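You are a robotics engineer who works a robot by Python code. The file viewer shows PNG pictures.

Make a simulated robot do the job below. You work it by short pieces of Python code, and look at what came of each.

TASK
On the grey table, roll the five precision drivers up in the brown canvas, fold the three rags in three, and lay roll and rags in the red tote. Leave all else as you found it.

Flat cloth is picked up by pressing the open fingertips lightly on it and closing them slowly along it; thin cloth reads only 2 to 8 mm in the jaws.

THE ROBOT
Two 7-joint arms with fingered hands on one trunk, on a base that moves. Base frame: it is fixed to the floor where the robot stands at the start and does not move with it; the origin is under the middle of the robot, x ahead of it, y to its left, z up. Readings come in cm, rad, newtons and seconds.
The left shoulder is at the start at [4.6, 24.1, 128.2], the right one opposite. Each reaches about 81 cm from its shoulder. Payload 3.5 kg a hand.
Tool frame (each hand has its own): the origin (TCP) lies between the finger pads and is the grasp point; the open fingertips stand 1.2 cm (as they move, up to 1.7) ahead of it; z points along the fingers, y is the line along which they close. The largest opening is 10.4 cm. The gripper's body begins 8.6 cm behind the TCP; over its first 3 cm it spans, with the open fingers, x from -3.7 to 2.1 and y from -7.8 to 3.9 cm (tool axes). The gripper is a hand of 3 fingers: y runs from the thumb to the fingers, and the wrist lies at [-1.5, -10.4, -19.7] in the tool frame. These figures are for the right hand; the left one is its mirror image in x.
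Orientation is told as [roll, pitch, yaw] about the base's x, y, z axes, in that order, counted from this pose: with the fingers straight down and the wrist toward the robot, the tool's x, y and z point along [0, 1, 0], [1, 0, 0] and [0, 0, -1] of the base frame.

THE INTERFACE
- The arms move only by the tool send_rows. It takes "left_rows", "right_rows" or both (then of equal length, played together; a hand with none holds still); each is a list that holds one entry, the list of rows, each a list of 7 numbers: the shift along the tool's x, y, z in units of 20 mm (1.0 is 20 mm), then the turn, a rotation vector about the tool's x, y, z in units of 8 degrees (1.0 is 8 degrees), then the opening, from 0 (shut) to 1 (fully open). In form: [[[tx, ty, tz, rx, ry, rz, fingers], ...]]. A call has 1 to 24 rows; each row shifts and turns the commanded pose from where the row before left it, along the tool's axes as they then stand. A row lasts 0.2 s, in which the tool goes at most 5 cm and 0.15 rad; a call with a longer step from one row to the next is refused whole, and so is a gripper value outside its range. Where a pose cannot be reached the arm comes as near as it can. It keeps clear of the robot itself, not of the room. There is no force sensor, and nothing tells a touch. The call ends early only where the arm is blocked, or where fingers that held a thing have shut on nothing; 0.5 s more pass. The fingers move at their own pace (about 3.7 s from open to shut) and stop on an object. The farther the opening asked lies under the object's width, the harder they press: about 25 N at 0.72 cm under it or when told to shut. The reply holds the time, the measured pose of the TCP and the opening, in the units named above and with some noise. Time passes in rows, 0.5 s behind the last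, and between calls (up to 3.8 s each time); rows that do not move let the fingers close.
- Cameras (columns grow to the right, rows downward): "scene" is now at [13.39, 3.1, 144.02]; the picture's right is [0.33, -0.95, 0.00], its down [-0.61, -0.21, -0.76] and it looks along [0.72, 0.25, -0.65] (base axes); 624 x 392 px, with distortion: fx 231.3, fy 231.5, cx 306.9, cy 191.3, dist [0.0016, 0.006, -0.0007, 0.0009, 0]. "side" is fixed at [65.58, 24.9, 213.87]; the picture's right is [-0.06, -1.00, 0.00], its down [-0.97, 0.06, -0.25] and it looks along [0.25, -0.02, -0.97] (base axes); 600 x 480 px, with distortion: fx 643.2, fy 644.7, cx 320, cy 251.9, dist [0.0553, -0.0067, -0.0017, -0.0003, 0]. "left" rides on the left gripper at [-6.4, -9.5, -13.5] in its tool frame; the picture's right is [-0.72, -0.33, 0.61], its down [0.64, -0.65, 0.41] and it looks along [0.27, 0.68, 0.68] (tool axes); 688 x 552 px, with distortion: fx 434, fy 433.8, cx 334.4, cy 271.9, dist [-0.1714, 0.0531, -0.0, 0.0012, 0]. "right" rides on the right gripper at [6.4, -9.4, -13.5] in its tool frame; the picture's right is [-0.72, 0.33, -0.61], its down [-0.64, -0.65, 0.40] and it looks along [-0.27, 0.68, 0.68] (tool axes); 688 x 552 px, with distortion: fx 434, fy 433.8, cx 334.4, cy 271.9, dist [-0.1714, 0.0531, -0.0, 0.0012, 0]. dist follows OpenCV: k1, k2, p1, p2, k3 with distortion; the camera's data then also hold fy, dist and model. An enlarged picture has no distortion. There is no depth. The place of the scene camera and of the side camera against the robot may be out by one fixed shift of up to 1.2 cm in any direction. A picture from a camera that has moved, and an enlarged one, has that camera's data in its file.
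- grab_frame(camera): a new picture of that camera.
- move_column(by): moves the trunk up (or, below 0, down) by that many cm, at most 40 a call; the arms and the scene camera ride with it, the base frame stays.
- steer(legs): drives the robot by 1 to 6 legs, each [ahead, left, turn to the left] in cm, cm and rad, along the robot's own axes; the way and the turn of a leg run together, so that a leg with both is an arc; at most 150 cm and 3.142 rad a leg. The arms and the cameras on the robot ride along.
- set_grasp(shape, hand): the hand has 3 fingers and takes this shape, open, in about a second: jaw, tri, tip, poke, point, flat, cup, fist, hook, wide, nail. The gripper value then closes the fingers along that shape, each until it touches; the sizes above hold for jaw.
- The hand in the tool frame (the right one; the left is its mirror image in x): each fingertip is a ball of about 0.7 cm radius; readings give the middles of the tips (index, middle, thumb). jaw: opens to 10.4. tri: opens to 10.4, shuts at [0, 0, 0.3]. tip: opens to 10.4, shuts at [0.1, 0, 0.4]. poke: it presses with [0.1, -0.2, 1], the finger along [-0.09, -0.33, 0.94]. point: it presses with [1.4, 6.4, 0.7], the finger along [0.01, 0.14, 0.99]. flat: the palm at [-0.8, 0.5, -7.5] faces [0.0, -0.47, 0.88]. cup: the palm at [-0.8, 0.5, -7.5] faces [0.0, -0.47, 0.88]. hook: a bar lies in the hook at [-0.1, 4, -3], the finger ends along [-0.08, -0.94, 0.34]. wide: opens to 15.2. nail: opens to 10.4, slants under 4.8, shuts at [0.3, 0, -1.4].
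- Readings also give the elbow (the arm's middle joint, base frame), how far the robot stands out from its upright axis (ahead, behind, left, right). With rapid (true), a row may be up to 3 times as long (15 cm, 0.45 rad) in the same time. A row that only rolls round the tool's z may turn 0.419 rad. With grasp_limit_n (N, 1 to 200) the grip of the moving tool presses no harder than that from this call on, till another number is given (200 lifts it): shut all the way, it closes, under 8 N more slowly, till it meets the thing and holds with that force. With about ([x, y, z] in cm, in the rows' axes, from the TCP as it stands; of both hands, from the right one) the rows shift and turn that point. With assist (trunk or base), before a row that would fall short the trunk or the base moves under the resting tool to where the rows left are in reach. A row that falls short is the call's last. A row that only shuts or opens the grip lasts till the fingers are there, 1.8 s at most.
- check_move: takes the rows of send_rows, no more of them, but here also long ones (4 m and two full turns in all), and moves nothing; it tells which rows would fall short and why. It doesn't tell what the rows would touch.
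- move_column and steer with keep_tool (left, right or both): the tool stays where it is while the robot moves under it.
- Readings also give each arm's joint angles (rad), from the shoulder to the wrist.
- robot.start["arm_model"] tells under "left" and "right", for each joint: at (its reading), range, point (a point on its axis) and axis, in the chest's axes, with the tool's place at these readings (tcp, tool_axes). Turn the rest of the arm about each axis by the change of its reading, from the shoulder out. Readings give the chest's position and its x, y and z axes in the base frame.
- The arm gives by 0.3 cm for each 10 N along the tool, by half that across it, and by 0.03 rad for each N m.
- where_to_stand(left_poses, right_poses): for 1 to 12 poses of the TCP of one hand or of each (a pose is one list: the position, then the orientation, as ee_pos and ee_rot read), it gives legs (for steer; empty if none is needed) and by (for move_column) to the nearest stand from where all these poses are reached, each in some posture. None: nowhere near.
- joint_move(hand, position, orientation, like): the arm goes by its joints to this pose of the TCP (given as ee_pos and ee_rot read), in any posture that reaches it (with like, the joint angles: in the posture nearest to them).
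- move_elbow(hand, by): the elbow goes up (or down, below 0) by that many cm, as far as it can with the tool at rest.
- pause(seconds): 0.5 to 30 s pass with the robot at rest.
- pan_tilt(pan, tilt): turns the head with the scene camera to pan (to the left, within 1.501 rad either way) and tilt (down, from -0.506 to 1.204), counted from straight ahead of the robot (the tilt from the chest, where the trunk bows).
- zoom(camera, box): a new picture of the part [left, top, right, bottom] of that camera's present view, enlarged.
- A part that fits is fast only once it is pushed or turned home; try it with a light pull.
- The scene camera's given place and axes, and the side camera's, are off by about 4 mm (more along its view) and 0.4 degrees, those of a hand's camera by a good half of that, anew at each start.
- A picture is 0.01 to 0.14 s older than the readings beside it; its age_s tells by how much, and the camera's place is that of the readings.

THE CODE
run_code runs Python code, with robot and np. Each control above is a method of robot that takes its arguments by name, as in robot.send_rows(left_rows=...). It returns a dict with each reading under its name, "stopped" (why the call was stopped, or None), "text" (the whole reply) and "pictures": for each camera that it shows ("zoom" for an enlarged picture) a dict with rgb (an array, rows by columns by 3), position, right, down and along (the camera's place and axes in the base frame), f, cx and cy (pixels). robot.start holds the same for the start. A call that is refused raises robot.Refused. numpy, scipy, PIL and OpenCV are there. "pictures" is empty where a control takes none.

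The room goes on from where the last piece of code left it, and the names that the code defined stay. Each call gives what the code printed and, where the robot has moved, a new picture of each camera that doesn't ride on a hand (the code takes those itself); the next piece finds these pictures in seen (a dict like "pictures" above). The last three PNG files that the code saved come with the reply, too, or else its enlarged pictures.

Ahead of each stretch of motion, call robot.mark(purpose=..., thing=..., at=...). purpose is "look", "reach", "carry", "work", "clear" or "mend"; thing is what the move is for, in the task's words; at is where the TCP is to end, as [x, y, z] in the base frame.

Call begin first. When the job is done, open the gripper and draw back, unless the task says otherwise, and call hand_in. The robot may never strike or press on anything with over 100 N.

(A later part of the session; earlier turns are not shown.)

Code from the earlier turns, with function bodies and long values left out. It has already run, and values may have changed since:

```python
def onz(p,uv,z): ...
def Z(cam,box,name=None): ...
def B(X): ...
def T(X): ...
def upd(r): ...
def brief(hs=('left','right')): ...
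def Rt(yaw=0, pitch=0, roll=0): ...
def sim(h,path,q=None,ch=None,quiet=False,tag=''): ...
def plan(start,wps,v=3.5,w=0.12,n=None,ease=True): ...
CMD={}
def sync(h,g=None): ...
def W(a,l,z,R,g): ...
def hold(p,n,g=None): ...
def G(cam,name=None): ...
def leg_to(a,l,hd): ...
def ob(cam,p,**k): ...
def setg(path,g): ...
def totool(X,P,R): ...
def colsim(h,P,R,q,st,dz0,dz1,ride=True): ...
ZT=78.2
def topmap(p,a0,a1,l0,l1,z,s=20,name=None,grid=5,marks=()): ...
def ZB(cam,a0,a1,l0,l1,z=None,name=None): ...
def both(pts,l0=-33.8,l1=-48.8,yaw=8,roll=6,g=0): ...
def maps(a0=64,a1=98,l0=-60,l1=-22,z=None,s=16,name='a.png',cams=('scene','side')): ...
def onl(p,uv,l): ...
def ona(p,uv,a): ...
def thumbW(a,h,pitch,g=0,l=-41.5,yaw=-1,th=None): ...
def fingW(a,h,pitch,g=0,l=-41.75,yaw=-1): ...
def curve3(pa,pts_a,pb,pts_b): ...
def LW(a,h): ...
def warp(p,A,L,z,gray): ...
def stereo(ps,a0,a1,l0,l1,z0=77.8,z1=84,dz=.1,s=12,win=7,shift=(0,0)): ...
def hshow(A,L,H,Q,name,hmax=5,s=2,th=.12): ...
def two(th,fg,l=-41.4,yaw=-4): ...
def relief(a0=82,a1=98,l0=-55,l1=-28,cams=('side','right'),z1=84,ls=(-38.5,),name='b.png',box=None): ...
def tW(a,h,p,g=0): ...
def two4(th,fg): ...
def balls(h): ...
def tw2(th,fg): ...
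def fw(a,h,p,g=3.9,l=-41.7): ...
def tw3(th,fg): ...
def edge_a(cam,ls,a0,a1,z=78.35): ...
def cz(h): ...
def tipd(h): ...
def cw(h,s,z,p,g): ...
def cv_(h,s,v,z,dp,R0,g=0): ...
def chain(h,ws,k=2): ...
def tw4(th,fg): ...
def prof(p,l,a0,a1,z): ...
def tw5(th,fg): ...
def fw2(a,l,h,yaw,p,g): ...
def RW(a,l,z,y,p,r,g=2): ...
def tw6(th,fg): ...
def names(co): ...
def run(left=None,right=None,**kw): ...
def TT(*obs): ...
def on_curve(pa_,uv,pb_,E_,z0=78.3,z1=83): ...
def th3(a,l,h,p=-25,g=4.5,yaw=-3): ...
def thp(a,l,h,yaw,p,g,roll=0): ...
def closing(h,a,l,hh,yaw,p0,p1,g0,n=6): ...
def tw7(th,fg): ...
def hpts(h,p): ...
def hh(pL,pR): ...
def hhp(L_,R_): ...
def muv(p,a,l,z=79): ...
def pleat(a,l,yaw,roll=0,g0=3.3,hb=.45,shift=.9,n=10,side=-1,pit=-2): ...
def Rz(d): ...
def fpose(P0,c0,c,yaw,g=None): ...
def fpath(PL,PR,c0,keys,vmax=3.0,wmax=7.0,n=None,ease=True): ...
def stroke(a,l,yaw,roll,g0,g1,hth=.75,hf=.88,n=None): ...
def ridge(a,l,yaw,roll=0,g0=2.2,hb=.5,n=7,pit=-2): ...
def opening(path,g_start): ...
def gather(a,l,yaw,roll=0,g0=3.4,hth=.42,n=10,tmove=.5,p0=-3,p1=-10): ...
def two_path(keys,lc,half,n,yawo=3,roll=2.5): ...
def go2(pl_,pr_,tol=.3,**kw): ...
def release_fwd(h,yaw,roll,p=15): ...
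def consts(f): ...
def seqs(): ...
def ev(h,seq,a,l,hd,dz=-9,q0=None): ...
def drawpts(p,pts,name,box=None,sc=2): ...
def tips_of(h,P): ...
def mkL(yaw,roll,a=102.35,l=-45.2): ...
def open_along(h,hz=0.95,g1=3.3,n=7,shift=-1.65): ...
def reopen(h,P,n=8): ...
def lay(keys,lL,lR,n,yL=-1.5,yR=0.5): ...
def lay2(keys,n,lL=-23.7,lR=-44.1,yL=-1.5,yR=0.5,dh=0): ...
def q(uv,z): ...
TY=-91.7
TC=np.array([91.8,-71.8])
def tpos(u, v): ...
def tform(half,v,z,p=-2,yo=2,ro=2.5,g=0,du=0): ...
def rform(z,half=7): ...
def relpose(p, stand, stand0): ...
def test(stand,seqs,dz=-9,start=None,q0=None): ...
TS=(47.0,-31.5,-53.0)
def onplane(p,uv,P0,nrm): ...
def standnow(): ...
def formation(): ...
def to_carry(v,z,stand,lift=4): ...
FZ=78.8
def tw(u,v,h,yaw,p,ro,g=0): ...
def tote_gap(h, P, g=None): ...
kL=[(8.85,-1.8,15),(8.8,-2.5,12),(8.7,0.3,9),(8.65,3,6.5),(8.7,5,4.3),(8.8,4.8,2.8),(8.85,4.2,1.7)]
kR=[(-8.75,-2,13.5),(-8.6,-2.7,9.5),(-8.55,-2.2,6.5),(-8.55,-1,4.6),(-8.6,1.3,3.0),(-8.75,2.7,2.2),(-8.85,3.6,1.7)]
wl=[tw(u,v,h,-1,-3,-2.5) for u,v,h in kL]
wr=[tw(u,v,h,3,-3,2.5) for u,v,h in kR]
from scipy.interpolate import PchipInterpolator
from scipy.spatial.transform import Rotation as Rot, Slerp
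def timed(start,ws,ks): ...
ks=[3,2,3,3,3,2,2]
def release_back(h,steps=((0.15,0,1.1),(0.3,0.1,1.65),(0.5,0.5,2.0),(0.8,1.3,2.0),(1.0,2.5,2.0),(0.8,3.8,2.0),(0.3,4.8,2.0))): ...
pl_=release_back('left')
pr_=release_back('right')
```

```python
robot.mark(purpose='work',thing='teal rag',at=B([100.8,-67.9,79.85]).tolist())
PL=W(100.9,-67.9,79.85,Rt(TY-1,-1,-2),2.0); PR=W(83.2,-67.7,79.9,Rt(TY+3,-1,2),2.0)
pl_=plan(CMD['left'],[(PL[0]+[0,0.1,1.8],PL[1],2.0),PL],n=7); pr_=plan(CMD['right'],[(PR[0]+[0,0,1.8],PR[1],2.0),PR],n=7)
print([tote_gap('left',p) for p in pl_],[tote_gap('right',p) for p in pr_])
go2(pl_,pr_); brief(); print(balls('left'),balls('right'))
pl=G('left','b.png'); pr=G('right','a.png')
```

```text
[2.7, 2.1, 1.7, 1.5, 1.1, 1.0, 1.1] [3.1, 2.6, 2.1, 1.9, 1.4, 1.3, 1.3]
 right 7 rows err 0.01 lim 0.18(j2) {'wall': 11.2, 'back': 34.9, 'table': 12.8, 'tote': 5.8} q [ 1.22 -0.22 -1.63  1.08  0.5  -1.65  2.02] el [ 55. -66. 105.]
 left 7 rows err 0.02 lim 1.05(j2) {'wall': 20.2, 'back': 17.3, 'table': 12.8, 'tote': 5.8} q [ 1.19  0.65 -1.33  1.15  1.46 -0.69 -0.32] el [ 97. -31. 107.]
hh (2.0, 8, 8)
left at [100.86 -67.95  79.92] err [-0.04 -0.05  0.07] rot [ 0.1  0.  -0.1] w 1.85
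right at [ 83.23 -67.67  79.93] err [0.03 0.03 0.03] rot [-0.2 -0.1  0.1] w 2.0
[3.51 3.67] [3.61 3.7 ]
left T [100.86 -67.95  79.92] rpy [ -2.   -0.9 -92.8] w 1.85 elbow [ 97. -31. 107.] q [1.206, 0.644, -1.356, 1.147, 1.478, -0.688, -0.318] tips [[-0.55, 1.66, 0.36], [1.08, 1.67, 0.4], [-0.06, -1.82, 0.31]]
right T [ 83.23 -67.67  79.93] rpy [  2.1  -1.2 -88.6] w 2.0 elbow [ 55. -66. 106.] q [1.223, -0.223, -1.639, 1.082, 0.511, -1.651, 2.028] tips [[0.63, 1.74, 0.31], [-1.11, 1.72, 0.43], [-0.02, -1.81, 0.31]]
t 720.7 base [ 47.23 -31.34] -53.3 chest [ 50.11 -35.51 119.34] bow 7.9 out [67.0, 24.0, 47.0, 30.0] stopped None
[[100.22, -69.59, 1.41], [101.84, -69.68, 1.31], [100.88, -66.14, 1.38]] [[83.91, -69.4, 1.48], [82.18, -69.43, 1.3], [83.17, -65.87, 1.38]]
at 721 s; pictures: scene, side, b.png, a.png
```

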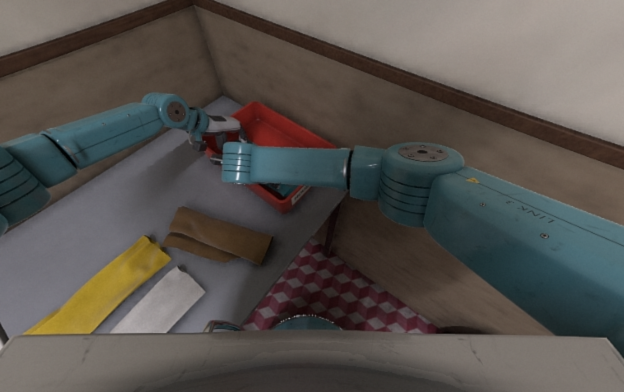

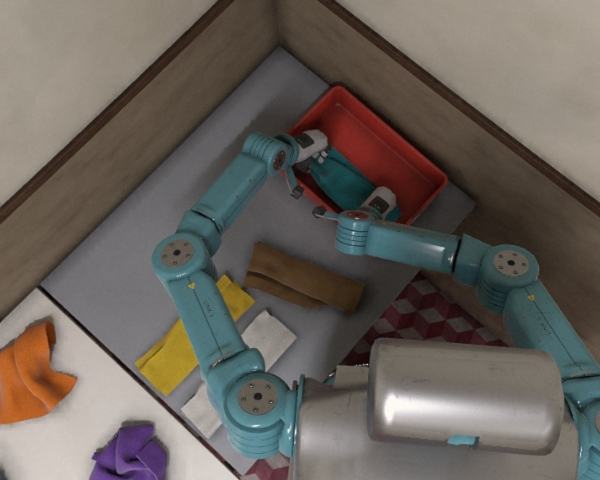

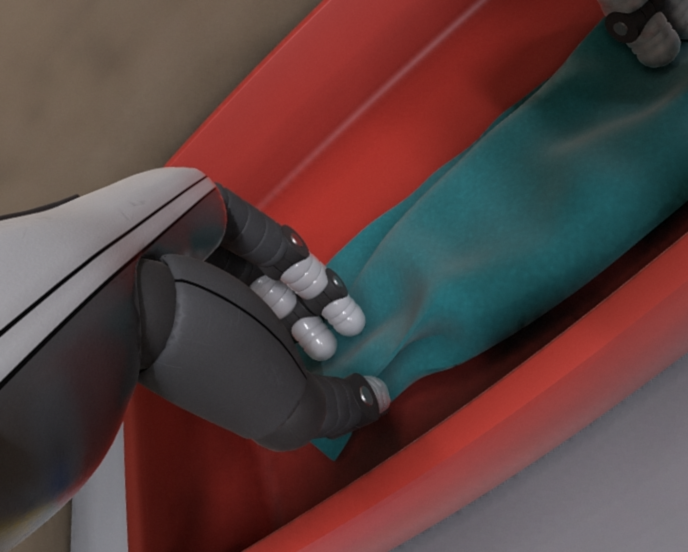

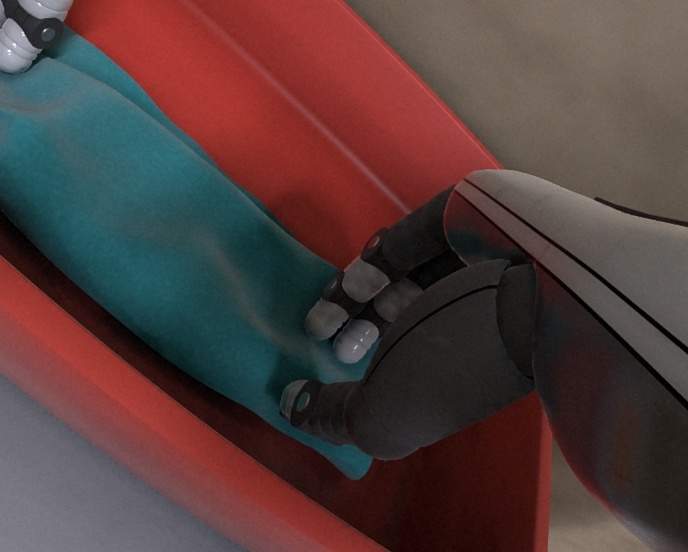

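```python
def spread(h,dz,dth,dfi,n=5):
    P,R,g=CMD[h]; y=R[:,1].copy(); y[2]=0; y/=np.linalg.norm(y)
    P=P+[0,0,dz]; out=[(P,R,g)]
    for i in range(1,n+1):
        f=i/n; out.append((P+y*(dfi-dth)/2*f,R,g+(dth+dfi)*f))
    return out+[out[-1]]
pl_=spread('left',-0.33,0.1,2.1); pr_=spread('right',-0.35,0.5,0.7)
print([tote_gap('left',p) for p in pl_],[tote_gap('right',p) for p in pr_])
go2(pl_,pr_); print(balls('left'),balls('right'))
robot.mark(purpose='clear',thing='teal rag',at=B(CMD['left'][0]+[0,-1,5]).tolist())
pl_=plan(CMD['left'],[(CMD['left'][0]+[0,0,1.5],CMD['left'][1],CMD['left'][2]),(CMD['left'][0]+[0,-1,5.5],CMD['left'][1],3.8)],n=4)
pr_=plan(CMD['right'],[(CMD['right'][0]+[0,0,1.5],CMD['right'][1],CMD['right'][2]),(CMD['right'][0]+[0,-1,5.5],CMD['right'][1],3.8)],n=4)
go2(pl_,pr_); brief()
pl=G('left','b.png'); pr=G('right','a.png')
maps(73,111,-86,-57,z=79.1,s=22,name='m.png',cams=('side',))
```

```text
[1.1, 1.2, 1.3, 1.4, 1.5, 1.6, 1.6] [1.3, 1.3, 1.2, 1.2, 1.2, 1.1, 1.1]
 right 7 rows err 0.00 lim 0.17(j2) {'wall': 12.8, 'back': 34.9, 'table': 12.5, 'tote': 5.5} q [ 1.22 -0.23 -1.64  1.07  0.51 -1.64  2.02] el [ 55. -66. 105.]
 left 7 rows err 0.00 lim 1.01(j2) {'wall': 19.2, 'back': 17.4, 'table': 12.4, 'tote': 5.4} q [ 1.21  0.6  -1.35  1.09  1.49 -0.68 -0.35] el [ 96. -32. 107.]
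hh (2.0, 8, 8)
left at [100.88 -68.94  79.76] err [ 0.02 -0.04  0.24] rot [-0.2  0.   0. ] w 4.51
right at [ 83.2  -67.77  79.73] err [-0.    0.03  0.18] rot [-0.2 -0.2  0.1] w 3.48
[5.9  5.96] [5.02 5.09]
[[100.16, -71.98, 1.3], [101.84, -72.05, 1.18], [101.01, -66.14, 1.14]] [[83.86, -70.2, 1.22], [82.13, -70.2, 1.11], [83.22, -65.22, 1.21]]
 right 4 rows err 0.01 lim 0.18(j2) {'wall': 10.7, 'back': 34.9, 'table': 13.5, 'tote': 6.5} q [ 1.31 -0.18 -1.57  1.19  0.56 -1.75  1.99] el [ 55. -68. 108.]
 left 4 rows err 0.01 lim 1.02(j2) {'wall': 18.2, 'back': 17.4, 'table': 13.4, 'tote': 6.4} q [ 1.3   0.63 -1.35  1.17  1.47 -0.78 -0.25] el [ 97. -32. 109.]
hh (2.0, 8, 8)
left at [100.85 -69.9   85.07] err [-0.01 -0.01  0.05] rot [ 0.2 -0.  -0.1] w 3.85
right at [ 83.2  -68.76  85.1 ] err [-0.    0.04  0.05] rot [-0.1 -0.2  0.2] w 3.7
[5.43 5.52] [5.32 5.37]
left T [100.85 -69.9   85.07] rpy [ -2.   -0.8 -92.8] w 3.85 elbow [ 97. -32. 109.] q [1.295, 0.632, -1.332, 1.175, 1.459, -0.792, -0.25] tips [[-0.55, 2.62, 0.39], [1.1, 2.64, 0.38], [0.04, -2.78, 0.24]]
right T [ 83.2  -68.76  85.1 ] rpy [  2.2  -1.1 -88.5] w 3.7 elbow [ 55. -68. 108.] q [1.318, -0.175, -1.583, 1.204, 0.574, -1.747, 2.002] tips [[0.57, 2.58, 0.36], [-1.11, 2.55, 0.33], [-0.03, -2.71, 0.32]]
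t 723.9 base [ 47.23 -31.34] -53.3 chest [ 50.11 -35.53 119.36] bow 7.9 out [69.0, 24.0, 47.0, 30.0] stopped None
at 724 s; pictures: scene, side, b.png, a.png, m.png
```

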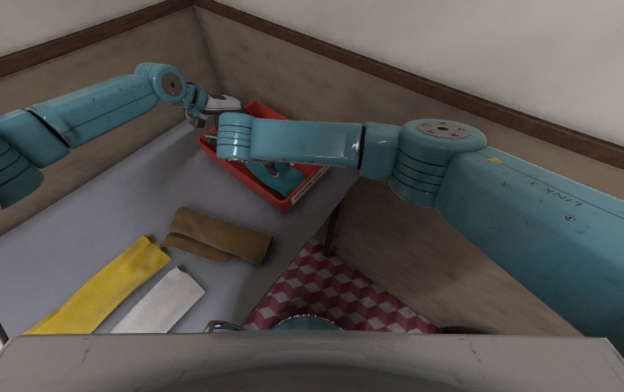

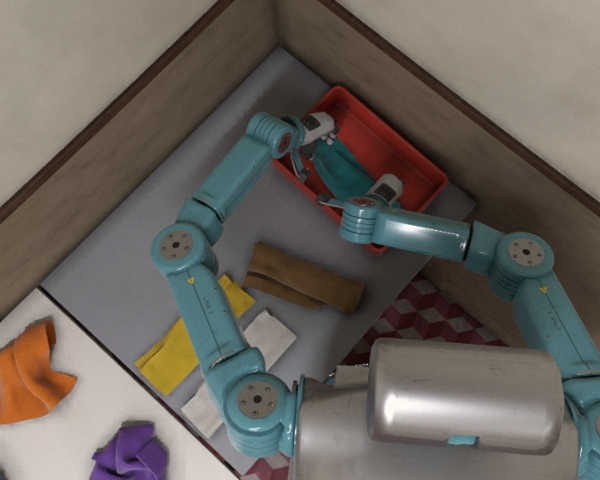

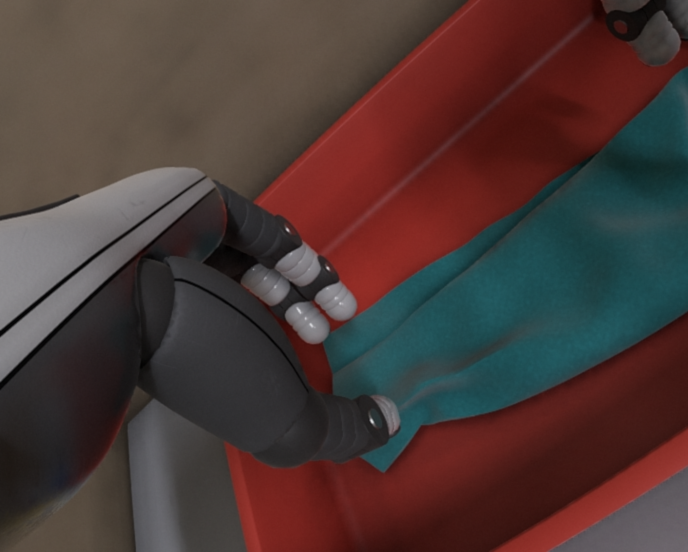

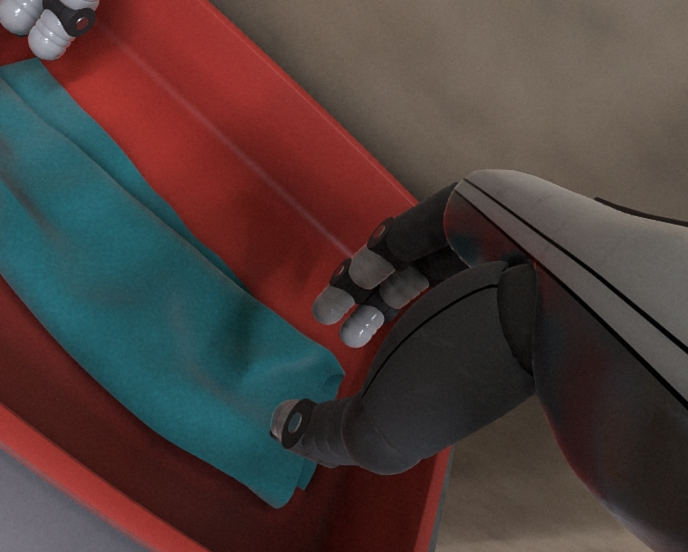

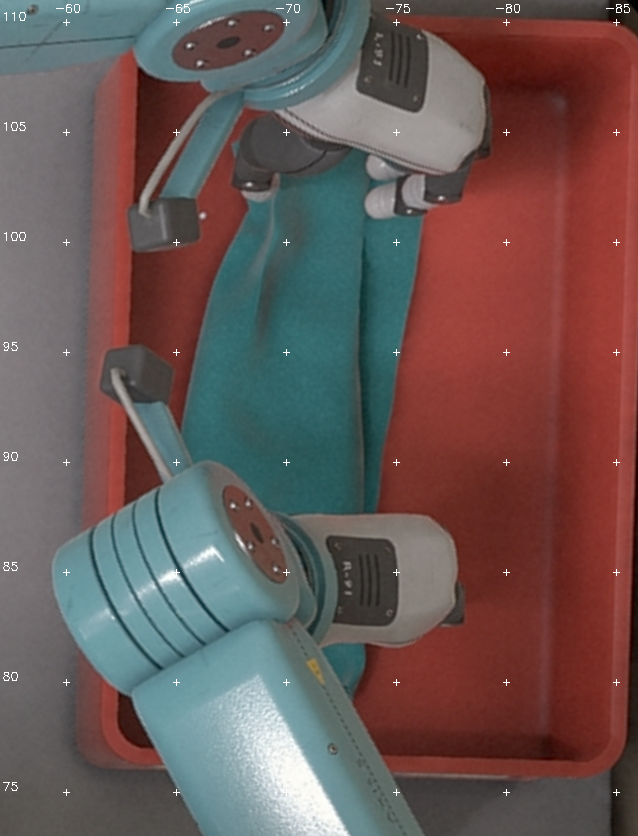

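```python
zl=Z('left',[300,290,540,490],'a.png')
zr=Z('right',[0,40,200,320],'b.png')
zs=ZB('scene',92,108,-78,-62,z=80,name='c.png')
```

```text
at 724 s; pictures: a.png, b.png, c.png
```

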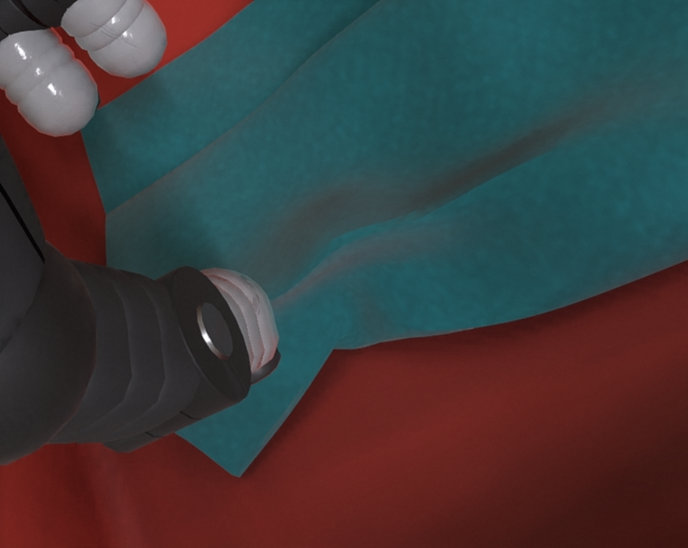

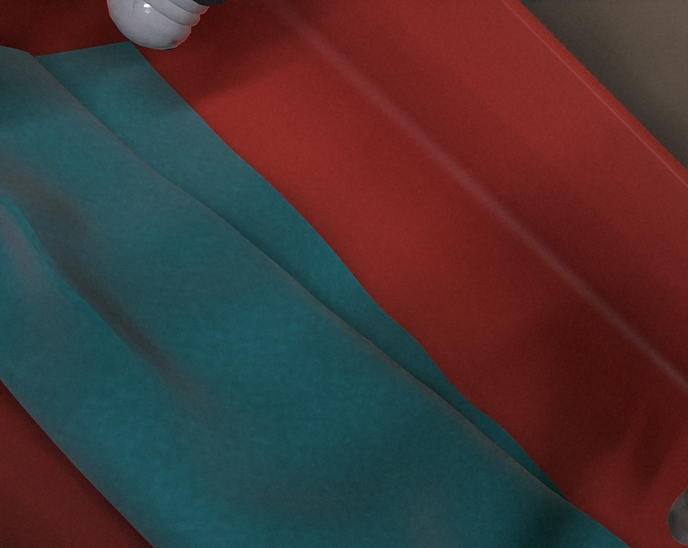

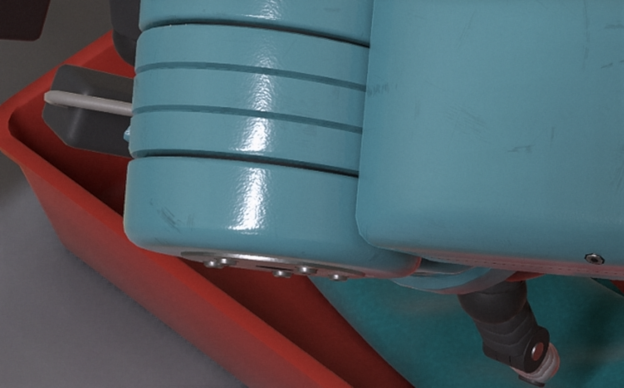

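```python
for nm,uv,z in [('bottom corner',(83,128),78.7),('far fold end',(107,213),79.2),('near corner',(238,477),79.2),('notch',(332,350),79.0),('near edge',(520,320),79.2),('near edge',(686,260),79.2),('crest',(340,240),80.0),('far fold',(300,68),79.2),('bottom edge',(245,5),78.7)]:
    print(nm,np.round(T(onz(zl,uv,z)),1))
print(TT((zl,(107,213)),(zr,(35,57))),TT((zl,(83,128)),(zr,(130,42))),TT((zl,(350,235)),(zr,(15,205))))
for nm,uv,z in [('near corner',(278,508),79.2),('near edge',(150,430),79.2),('near edge',(60,350),79.2),('far',(335,358),79.2),('far',(245,293),79.2)]:
    print(nm,np.round(T(onz(pr,uv,z)),1))
```

```text
bottom corner [104.3 -76.8  78.7]
far fold end [104.4 -74.   79.2]
near corner [104.2 -67.5  79.2]
notch [101.4 -68.4  79. ]
near edge [ 98.2 -66.8  79.2]
near edge [ 95.4 -66.   79.2]
crest [ 99.9 -69.5  80. ]
far fold [ 98.8 -73.6  79.2]
bottom edge [ 99.2 -76.4  78.7]
[104.2  -73.48   1.45] [103.86 -75.88   1.5 ] [ 99.16 -68.22   4.07]
near corner [ 79.4 -64.6  79.2]
near edge [ 86.4 -64.3  79.2]
near edge [ 91.4 -64.8  79.2]
far [ 79.8 -73.6  79.2]
far [ 86.4 -73.2  79.2]
at 724 s; pictures: none, as the robot has not moved
```

```python
robot.mark(purpose='mend',thing='teal rag',at=B([101.6,-69.6,79.6]).tolist())
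P0=W(101.2,-72.3,79.6,Rt(TY-9,-3,-1.5),3.8); P1=W(101.6,-69.5,79.6,Rt(TY+0,-3,-1.5),3.8)
pl_=plan(CMD['left'],[(P0[0]+[0,0,1.8],P0[1],3.8),P0],n=6)+plan(P0,[P1],n=5)
pl_+=plan(P1,[(P1[0]+[0,0,1.6],P1[1],3.8),(P1[0]+[-0.4,-0.5,7],P1[1],3.8)],n=5)
pr_=plan(CMD['right'],[(CMD['right'][0]+[-0.6,-1,2],CMD['right'][1],3.8)],n=6); pr_+=hold(pr_[-1],len(pl_)-6)
print([tote_gap('left',p) for p in pl_])
go2(pl_,pr_); brief()
pl=G('left','b.png'); pr=G('right','a.png')
maps(73,111,-86,-57,z=79.1,s=22,name='m.png',cams=('side',))
```

```text
[3.5, 3.1, 2.6, 2.4, 2.4, 2.4, 2.5, 2.6, 2.7, 2.4, 2.1, 2.1, 2.4, 3.1, 3.4, 3.5]
 right 16 rows err 0.00 lim 0.22(j6) {'wall': 9.3, 'back': 35.0, 'table': 18.2, 'tote': 11.2} q [ 1.35 -0.13 -1.56  1.26  0.6  -1.78  1.99] el [ 54. -70. 109.]
 left 16 rows err 0.01 lim 0.73(j4) {'wall': 15.9, 'back': 15.7, 'table': 12.3, 'tote': 5.3} q [ 1.31  0.67 -1.33  1.23  1.44 -0.77 -0.2 ] el [ 98. -31. 110.]
hh (2.5, 8, 8)
left at [101.22 -70.02  86.62] err [ 0.02 -0.02  0.02] rot [ 0.1  0.3 -0.1] w 3.85
right at [ 82.65 -69.75  87.1 ] err [0.04 0.05 0.05] rot [-0.1 -0.1  0.1] w 3.7
[5.43 5.52] [5.32 5.37]
left T [101.22 -70.02  86.62] rpy [ -1.8  -2.9 -91.8] w 3.85 elbow [ 98. -32. 110.] q [1.309, 0.667, -1.328, 1.225, 1.449, -0.773, -0.211] tips [[-0.55, 2.62, 0.39], [1.1, 2.64, 0.38], [0.04, -2.78, 0.24]]
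right T [ 82.65 -69.75  87.1 ] rpy [  2.1  -1.1 -88.6] w 3.7 elbow [ 54. -70. 109.] q [1.349, -0.134, -1.55, 1.269, 0.59, -1.787, 1.984] tips [[0.57, 2.58, 0.36], [-1.11, 2.55, 0.33], [-0.03, -2.71, 0.32]]
t 727.6 base [ 47.23 -31.34] -53.3 chest [ 50.13 -35.55 119.3 ] bow 7.9 out [69.0, 24.0, 48.0, 30.0] stopped None
at 728 s; pictures: scene, side, b.png, a.png, m.png
```

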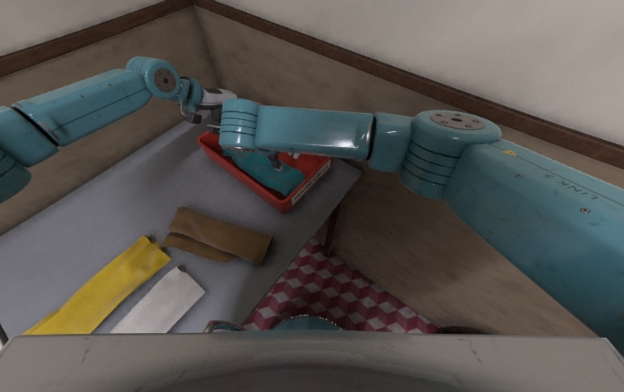

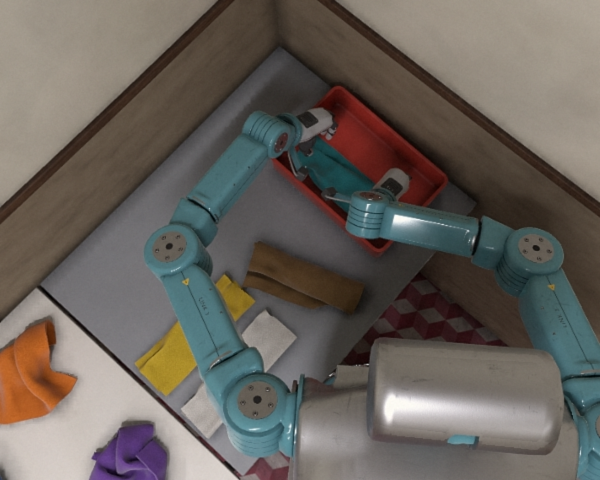

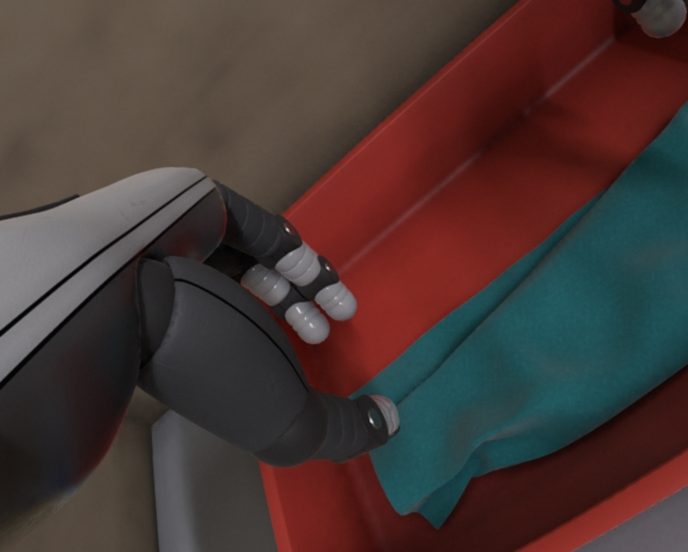

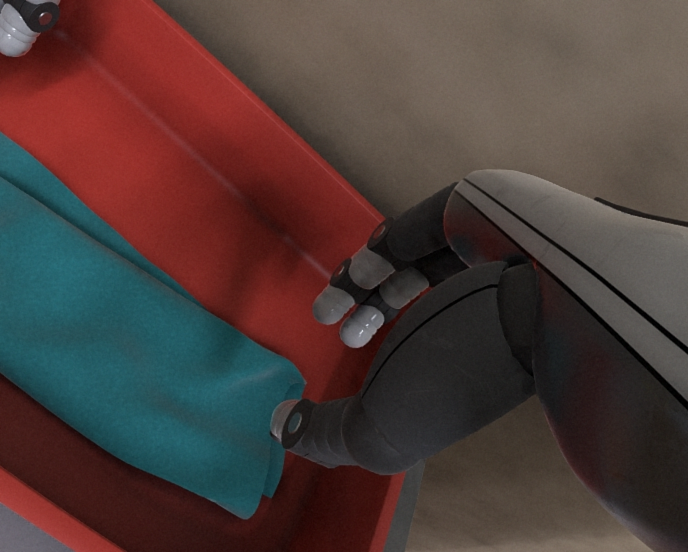

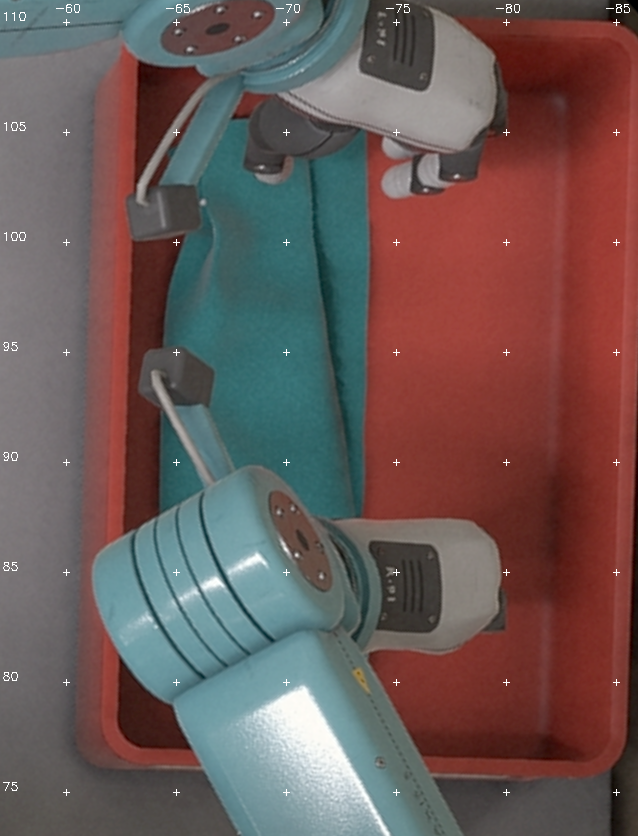

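```python
now=standnow(); print(now)
def pickseq(aN,stand,lL=-14.5,lR=-32.6):
    a=aN+3.9
    s=[(W(a,lL,85,Rt(-1,-2,-2.5),4),W(a,lR,85,Rt(3,-2,2.5),4)),(W(a,lL,79,Rt(-1,-2,-2.5),4),W(a,lR,79,Rt(3,-2,2.5),4)),(W(a+1,lL,89,Rt(-1,-2,-2.5),0),W(a+1,lR,89,Rt(3,-2,2.5),0))]
    cl_,cr_=tform(9.05,-1,97,yo=1.5)
    s.append((relpose(cl_,TS,stand),relpose(cr_,TS,stand)))
    return s
for aN,cands in [(89.7,[(44,-26,-10),(42,-24,-16),(42,-22,-22),(44,-22,-18),(40,-24,-14),(41,-20,-26)]),(77.8,[(34,-22,-8),(34,-22,-16),(32,-20,-22),(36,-20,-14),(31,-22,-14)])]:
    for st in cands:
        o=test(st,pickseq(aN,st))
        print(aN,st,'L',o['left'][0],'R',o['right'][0],o['right'][1])
```

```text
(np.float64(47.23473298326138), np.float64(-31.33897254218779), np.float64(-53.25059224988385))
89.7 (44, -26, -10) L [0.0, 0.0, 0.0, 0.0] R [0.0, 0.0, 0.0, 0.0] [17.2, 17.7, 17.1, 18.4]
89.7 (42, -24, -16) L [0.0, 0.0, 0.0, 0.0] R [0.0, 0.0, 0.0, 0.0] [19.3, 19.8, 19.1, 19.8]
89.7 (42, -22, -22) L [0.0, 0.0, 0.0, 0.0] R [0.0, 0.0, 0.0, 0.0] [21.0, 21.7, 20.9, 21.1]
89.7 (44, -22, -18) L [0.0, 0.0, 0.0, 0.0] R [0.0, 0.0, 0.0, 0.0] [19.1, 19.7, 19.0, 19.8]
89.7 (40, -24, -14) L [0.0, 0.0, 0.0, 0.0] R [0.0, 0.0, 0.0, 0.0] [19.8, 20.4, 19.7, 20.5]
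89.7 (41, -20, -26) L [0.0, 0.0, 0.0, 0.0] R [0.0, 0.0, 0.0, 0.0] [23.3, 24.0, 23.2, 23.1]
77.8 (34, -22, -8) L [0.0, 0.0, 0.0, 0.0] R [0.0, 0.0, 0.0, 0.0] [17.1, 17.5, 16.9, 18.9]
77.8 (34, -22, -16) L [0.0, 0.0, 0.0, 0.0] R [0.0, 0.0, 0.0, 0.0] [18.1, 18.6, 17.9, 19.0]
77.8 (32, -20, -22) L [0.0, 0.0, 0.0, 0.0] R [0.0, 0.0, 0.0, 0.0] [20.5, 21.1, 20.4, 20.9]
77.8 (36, -20, -14) L [0.0, 0.0, 0.0, 0.0] R [0.0, 0.0, 0.0, 0.0] [17.5, 18.0, 17.4, 19.1]
77.8 (31, -22, -14) L [0.0, 0.0, 0.0, 0.0] R [0.0, 0.0, 0.0, 0.0] [18.9, 19.4, 18.7, 20.0]
at 728 s; pictures: none, as the robot has not moved
```

```python
robot.mark(purpose='clear',thing='teal rag',at=B(CMD['left'][0]+[0,0,4]).tolist())
pl_=plan(CMD['left'],[(np.r_[CMD['left'][0][:2],90.5],CMD['left'][1],4.4)],n=3); pr_=plan(CMD['right'],[(np.r_[CMD['right'][0][:2],90.5],CMD['right'][1],4.0)],n=3)
go2(pl_,pr_)
robot.mark(purpose='reach',thing='yellow rag',at=B([93.8,-14.5,79]).tolist())
r=robot.steer(legs=[leg_to(42,-24,-16)]); upd(r); sync('left',4.4); sync('right',4.0); brief(); print(standnow())
c0,fy,sp=formation()
pl_=plan(CMD['left'],[W(94.4,-14.4,82.6,Rt(-1.5,-2,-2.5),4.4)],v=2.6); n=len(pl_)
pr_=plan(CMD['right'],[W(94.1,-32.6,82.6,Rt(2,-2,2.5),4.0)],n=n)
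go2(pl_,pr_); brief()
pl=G('left','b.png'); pr=G('right','a.png')
maps(72,110,-86,-6,s=10,name='m.png',cams=('side',))
```

```text
right 3 rows err 0.01 lim 0.15(j6) {'wall': 8.6, 'back': 35.5, 'table': 21.1, 'tote': 14.1} q [ 1.4  -0.13 -1.5   1.32  0.63 -1.85  1.97] el [ 54. -70. 110.]
 left 3 rows err 0.02 lim 1.08(j2) {'wall': 18.6, 'back': 17.4, 'table': 20.6, 'tote': 13.6} q [ 1.37  0.7  -1.32  1.29  1.44 -0.84 -0.15] el [ 99. -31. 111.]
hh (2.6, 8, 8)
left at [101.19 -70.09  90.54] err [-0.01 -0.09  0.04] rot [ 0.1  0.3 -0.2] w 4.25
right at [ 82.55 -69.83  90.48] err [-0.05 -0.03 -0.02] rot [-0.2 -0.1  0.1] w 3.89
[5.88 5.94] [5.51 5.69]
left T [108.06 -21.64  90.49] rpy [ -1.8  -2.9 -54.1] w 4.25 elbow [ 82.   7. 112.] q [1.391, 0.696, -1.353, 1.279, 1.471, -0.824, -0.162] tips [[-0.55, 2.95, 0.4], [1.07, 2.93, 0.38], [-0.02, -2.91, 0.31]]
right T [ 93.18 -32.82  90.51] rpy [  2.1  -1.2 -50.8] w 3.89 elbow [ 71. -50. 111.] q [1.442, -0.122, -1.56, 1.318, 0.689, -1.822, 2.005] tips [[0.59, 2.64, 0.44], [-1.16, 2.73, 0.37], [0.01, -2.84, 0.29]]
t 731.1 base [ 41.63 -24.41] -15.1 chest [ 46.51 -25.6  119.39] bow 7.9 out [70.0, 24.0, 48.0, 30.0] stopped None
(np.float64(41.63444727626392), np.float64(-24.409326086559624), np.float64(-15.148898873684107))
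 right 10 rows err 0.01 lim 0.22(j6) {'wall': 20.3, 'back': 32.7, 'table': 15.4, 'tote': 18.8} q [ 1.4   0.15 -1.76  1.49  0.6  -1.05  1.39] el [ 69. -59. 110.]
 left 10 rows err 0.01 lim 0.44(j4) {'wall': 62.7, 'back': 18.0, 'table': 15.4, 'tote': 39.3} q [ 1.03  0.94 -1.38  2.07  0.37 -1.31  1.52] el [ 76.  15. 107.]
hh (0.9, 8, 8)
left at [ 94.42 -14.5   82.63] err [ 0.02 -0.1   0.03] rot [-0.  -0.1  0.1] w 4.25
right at [ 94.09 -32.55  82.6 ] err [-0.01  0.05  0.  ] rot [ 0.2 -0.2 -0. ] w 3.89
[5.88 5.94] [5.51 5.69]
left T [ 94.42 -14.5   82.63] rpy [-2.5 -2.1 -1.4] w 4.25 elbow [ 76.  15. 107.] q [1.031, 0.934, -1.386, 2.068, 0.363, -1.309, 1.525] tips [[-0.55, 2.95, 0.4], [1.07, 2.93, 0.38], [-0.02, -2.91, 0.31]]
right T [ 94.09 -32.55  82.6 ] rpy [ 2.7 -2.2  2. ] w 3.89 elbow [ 69. -59. 109.] q [1.396, 0.154, -1.754, 1.491, 0.592, -1.051, 1.384] tips [[0.59, 2.64, 0.44], [-1.16, 2.73, 0.37], [0.01, -2.84, 0.29]]
t 734.0 base [ 41.63 -24.4 ] -15.1 chest [ 46.51 -25.6  119.47] bow 7.9 out [59.0, 24.0, 53.0, 32.0] stopped None
at 734 s; pictures: scene, side, b.png, a.png, m.png
```

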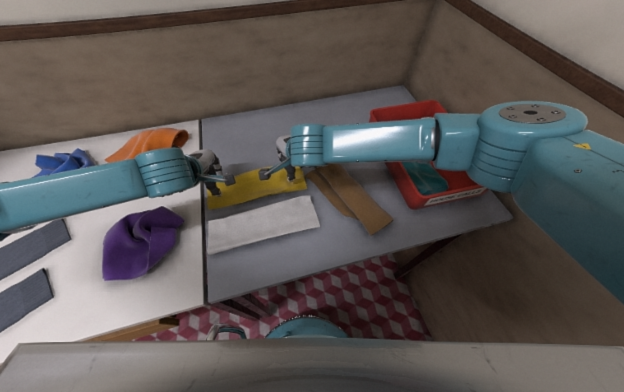

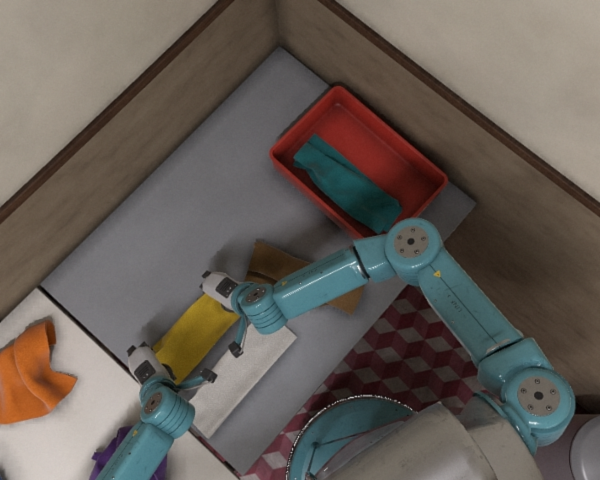

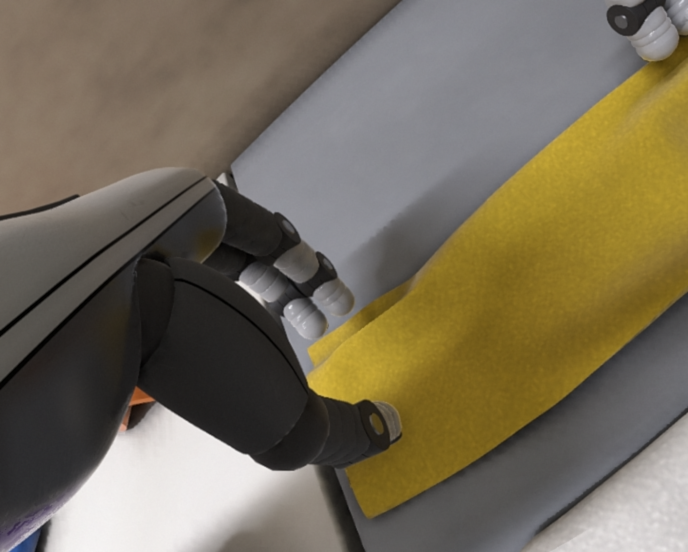

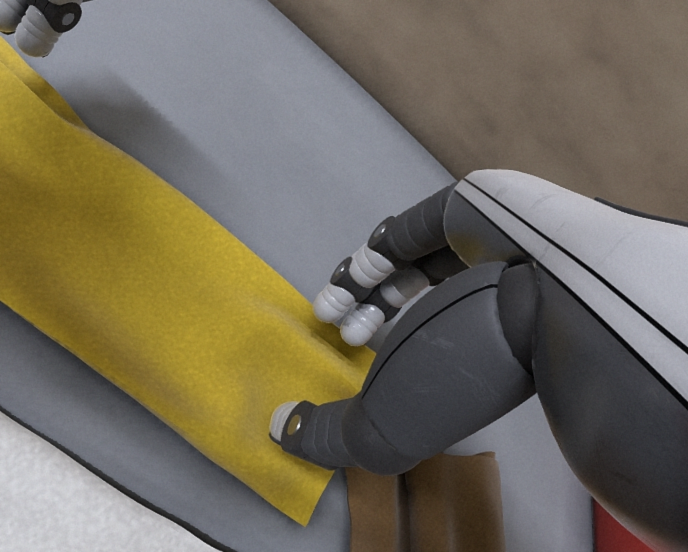

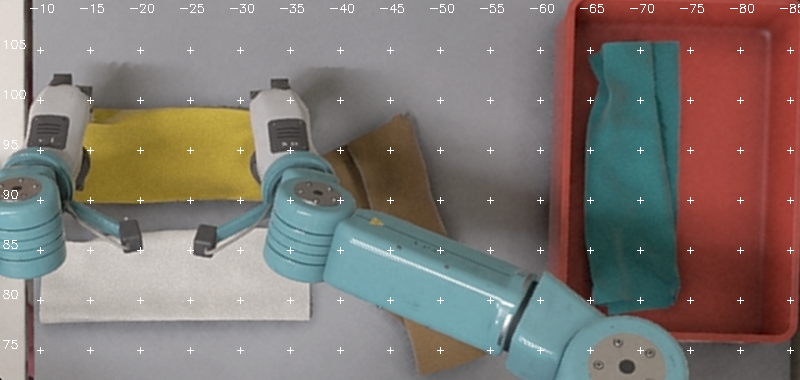

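```python
for uv in [(368,518),(450,476),(560,402),(686,292)]:
    print('L near',uv,np.round(T(onz(pl,uv,ZT+0.4)),2))
for uv in [(306,527),(230,473),(150,410),(0,300)]:
    print('R near',uv,np.round(T(onz(pr,uv,ZT+0.4)),2))
PL,clL=pleat(90.7,-14.4,-1,-1.5,g0=4.4,hb=0.25,shift=0.4,n=13,pit=-1.5)
PR,clR=pleat(90.6,-32.5,1.5,1.5,g0=4.0,hb=0.25,shift=0.4,n=13,pit=-1.5)
drawpts(pl,[np.r_[t[:2],ZT+0.4] for t in tips_of('left',PL)],'a.png',box=[280,250,600,552],sc=2)
drawpts(pr,[np.r_[t[:2],ZT+0.4] for t in tips_of('right',PR)],'b.png',box=[80,230,400,552],sc=2)
print(PL[0],np.round(tips_of('left',PL),1),np.round(tips_of('right',PR),1),hh(PL,PR))
```

```text
L near (368, 518) [ 89.75 -10.51  78.6 ]
L near (450, 476) [ 89.41 -14.68  78.6 ]
L near (560, 402) [ 89.37 -19.87  78.6 ]
L near (686, 292) [ 89.77 -25.99  78.6 ]
R near (306, 527) [ 89.39 -36.97  78.6 ]
R near (230, 473) [ 89.58 -32.79  78.6 ]
R near (150, 410) [ 89.8  -28.67  78.6 ]
R near (0, 300) [ 89.58 -21.69  78.6 ]
[ 93.58 -14.45  78.8 ] [[ 96.5 -15.1  78.5]
 [ 96.5 -13.4  78.5]
 [ 90.6 -14.4  78.5]] [[ 96.  -31.7  78.5]
 [ 96.  -33.5  78.5]
 [ 90.5 -32.5  78.5]] (1.8, 8, 8)
at 734 s; pictures: a.png, b.png
```

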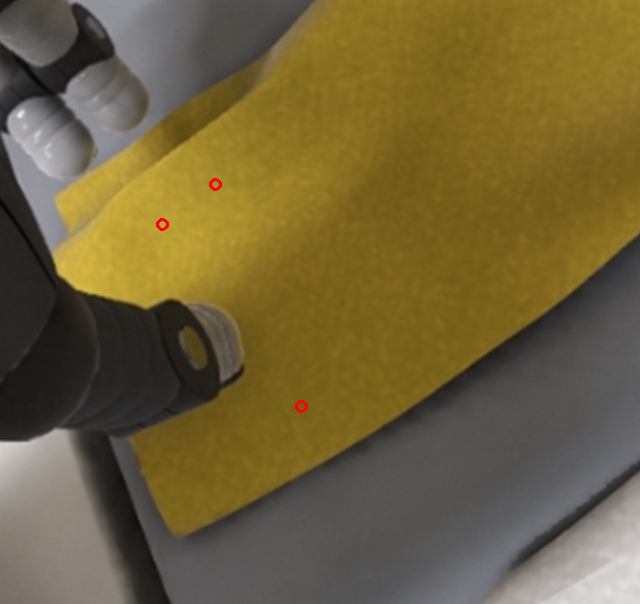

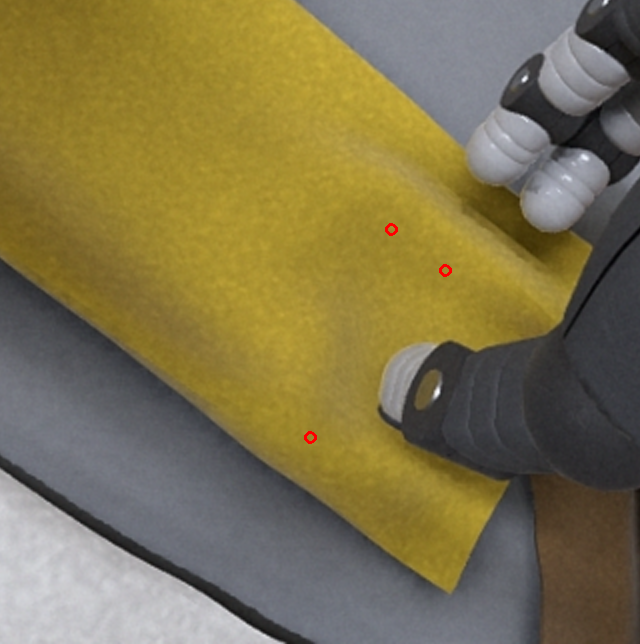

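```python
robot.mark(purpose='reach',thing='yellow rag',at=B(PL[0]).tolist())
pl_=plan(CMD['left'],[(PL[0]+[0.05,0,1.3],PL[1],4.4),PL],n=5)+hold(PL,1)+clL
pr_=plan(CMD['right'],[(PR[0]+[0.05,0,1.3],PR[1],4.0),PR],n=5)+hold(PR,1)+clR
pl_+=hold(pl_[-1],1)+plan(pl_[-1],[(pl_[-1][0]+[0,0,3],pl_[-1][1],0)],n=4)
pr_+=hold(pr_[-1],1)+plan(pr_[-1],[(pr_[-1][0]+[0,0,3],pr_[-1][1],0)],n=4)
go2(pl_,pr_,grasp_limit_n=12); brief()
pr=G('right','a.png'); pl=G('left','b.png')
maps(84,106,-42,-6,s=20,name='m.png')
```

```text
right 24 rows err 0.02 lim 0.51(j2) {'wall': 20.4, 'back': 35.6, 'table': 11.7, 'tote': 16.9} q [ 1.39  0.13 -1.77  1.48  0.59 -1.07  1.39] el [ 69. -58. 109.]
 left 24 rows err 0.02 lim 0.45(j4) {'wall': 62.3, 'back': 35.4, 'table': 11.7, 'tote': 38.1} q [ 1.02  0.92 -1.4   2.06  0.35 -1.33  1.53] el [ 76.  14. 107.]
hh (1.8, 8, 8)
left at [ 94.   -14.57  81.82] err [ 0.02 -0.11  0.02] rot [ 0.  -0.1  0.1] w 0.96
right at [ 93.7  -32.36  81.87] err [0.02 0.06 0.07] rot [-0.1 -0.1 -0.2] w 1.07
[1.69 2.17] [1.88 2.08]
left T [ 94.   -14.57  81.82] rpy [-1.5 -1.6 -0.9] w 0.96 elbow [ 76.  14. 106.] q [1.023, 0.915, -1.398, 2.058, 0.351, -1.332, 1.534] tips [[-0.62, 0.86, 0.29], [1.09, 1.11, 0.3], [-0.06, -0.72, 0.11]]
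right T [ 93.7  -32.36  81.87] rpy [ 1.4 -1.6  1.3] w 1.07 elbow [ 69. -58. 109.] q [1.386, 0.131, -1.763, 1.477, 0.585, -1.08, 1.396] tips [[0.54, 1.09, 0.35], [-1.06, 0.94, 0.21], [0.16, -0.74, 0.15]]
t 740.8 base [ 41.63 -24.4 ] -15.1 chest [ 46.51 -25.6  119.45] bow 7.9 out [58.0, 24.0, 53.0, 32.0] stopped None
at 741 s; pictures: scene, side, a.png, b.png, m.png
```

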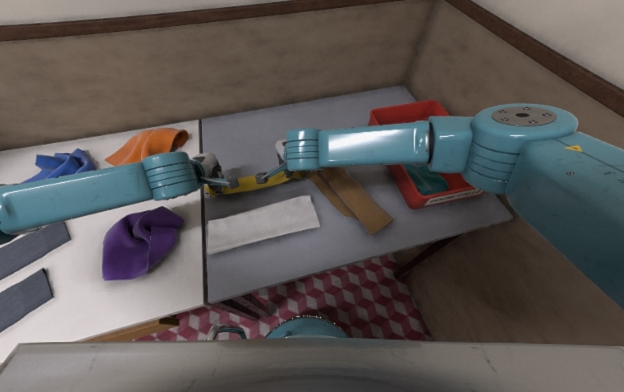

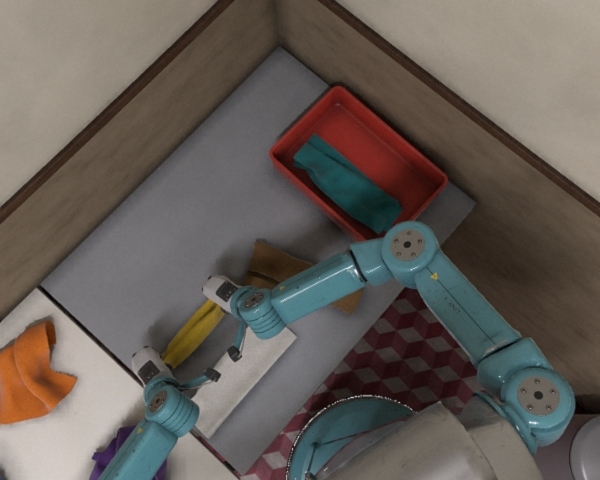

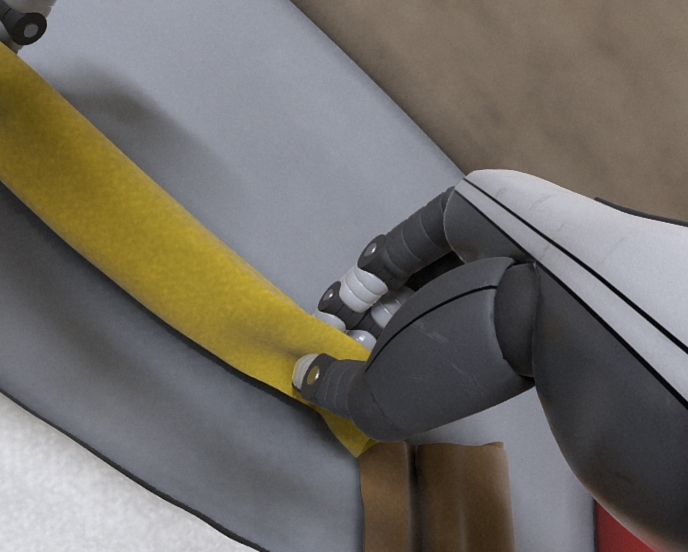

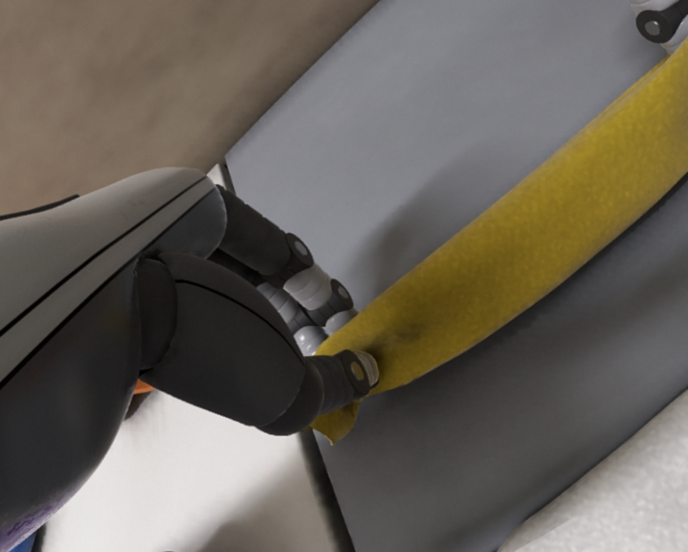

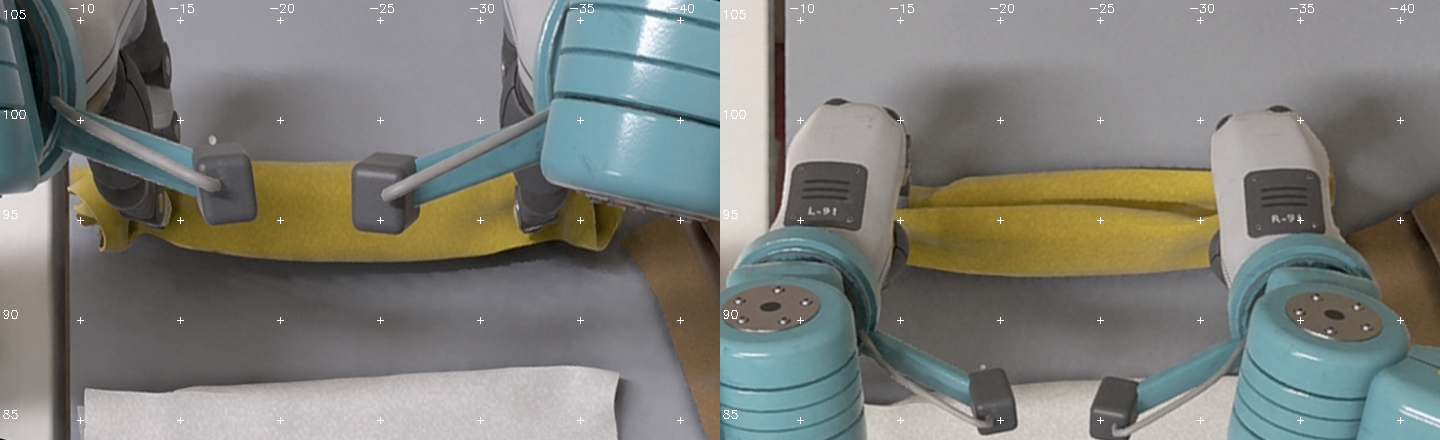

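```python
(pl_,pr_),cc,dy=to_carry(-0.7,94.5,TS)
print(formation(),cc,dy,len(pl_))
robot.mark(purpose='carry',thing='yellow rag',at=B(np.r_[tpos(8.9,-0.7),94.5]).tolist())
ok=go2(pl_,pr_); brief()
pr=G('right','a.png'); pl=G('left','b.png')
m_=formation()[0]
zs=ZB('scene',m_[0]-12,m_[0]+12,m_[1]-15,m_[1]+15,z=91,name='c.png')
```

```text
(array([ 93.83, -23.44,  81.8 ]), np.float64(-0.9586265897591758), np.float64(17.964645493556187)) [102.15 -29.24  94.5 ] -52.83297650441185 18
 right 18 rows err 0.02 lim 0.18(j6) {'wall': 20.1, 'back': 30.3, 'table': 15.3, 'tote': 18.8} q [ 1.55 -0.1  -1.55  1.29  0.78 -1.82  1.95] el [ 72. -51. 114.]
 left 18 rows err 0.01 lim 0.41(j4) {'wall': 62.3, 'back': 15.5, 'table': 15.3, 'tote': 38.9} q [ 1.44  0.59 -1.27  1.19  1.43 -0.96 -0.15] el [ 83.   4. 113.]
hh (1.8, 8, 8)
left at [109.35 -24.08  94.48] err [-0.04 -0.14 -0.02] rot [-0.2 -0.2  0. ] w 0.93
right at [ 94.9  -34.54  94.53] err [0.   0.   0.03] rot [-0.1  0.3  0.1] w 1.04
[1.6  2.19] [1.91 2.02]
left T [109.35 -24.08  94.48] rpy [ -1.5  -1.8 -53.8] w 0.93 elbow [ 83.   4. 113.] q [1.431, 0.592, -1.248, 1.19, 1.415, -0.967, -0.148] tips [[-0.62, 0.86, 0.29], [1.17, 1.01, 0.3], [-0.21, -0.68, 0.1]]
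right T [ 94.9  -34.54  94.53] rpy [  1.2  -1.4 -51.2] w 1.04 elbow [ 72. -51. 114.] q [1.545, -0.106, -1.541, 1.286, 0.775, -1.827, 1.943] tips [[0.54, 1.09, 0.35], [-1.06, 0.94, 0.21], [0.06, -0.74, 0.06]]
t 745.1 base [ 41.63 -24.4 ] -15.1 chest [ 46.5  -25.6  119.46] bow 7.9 out [70.0, 24.0, 46.0, 30.0] stopped None
at 745 s; pictures: scene, side, a.png, b.png, c.png
```

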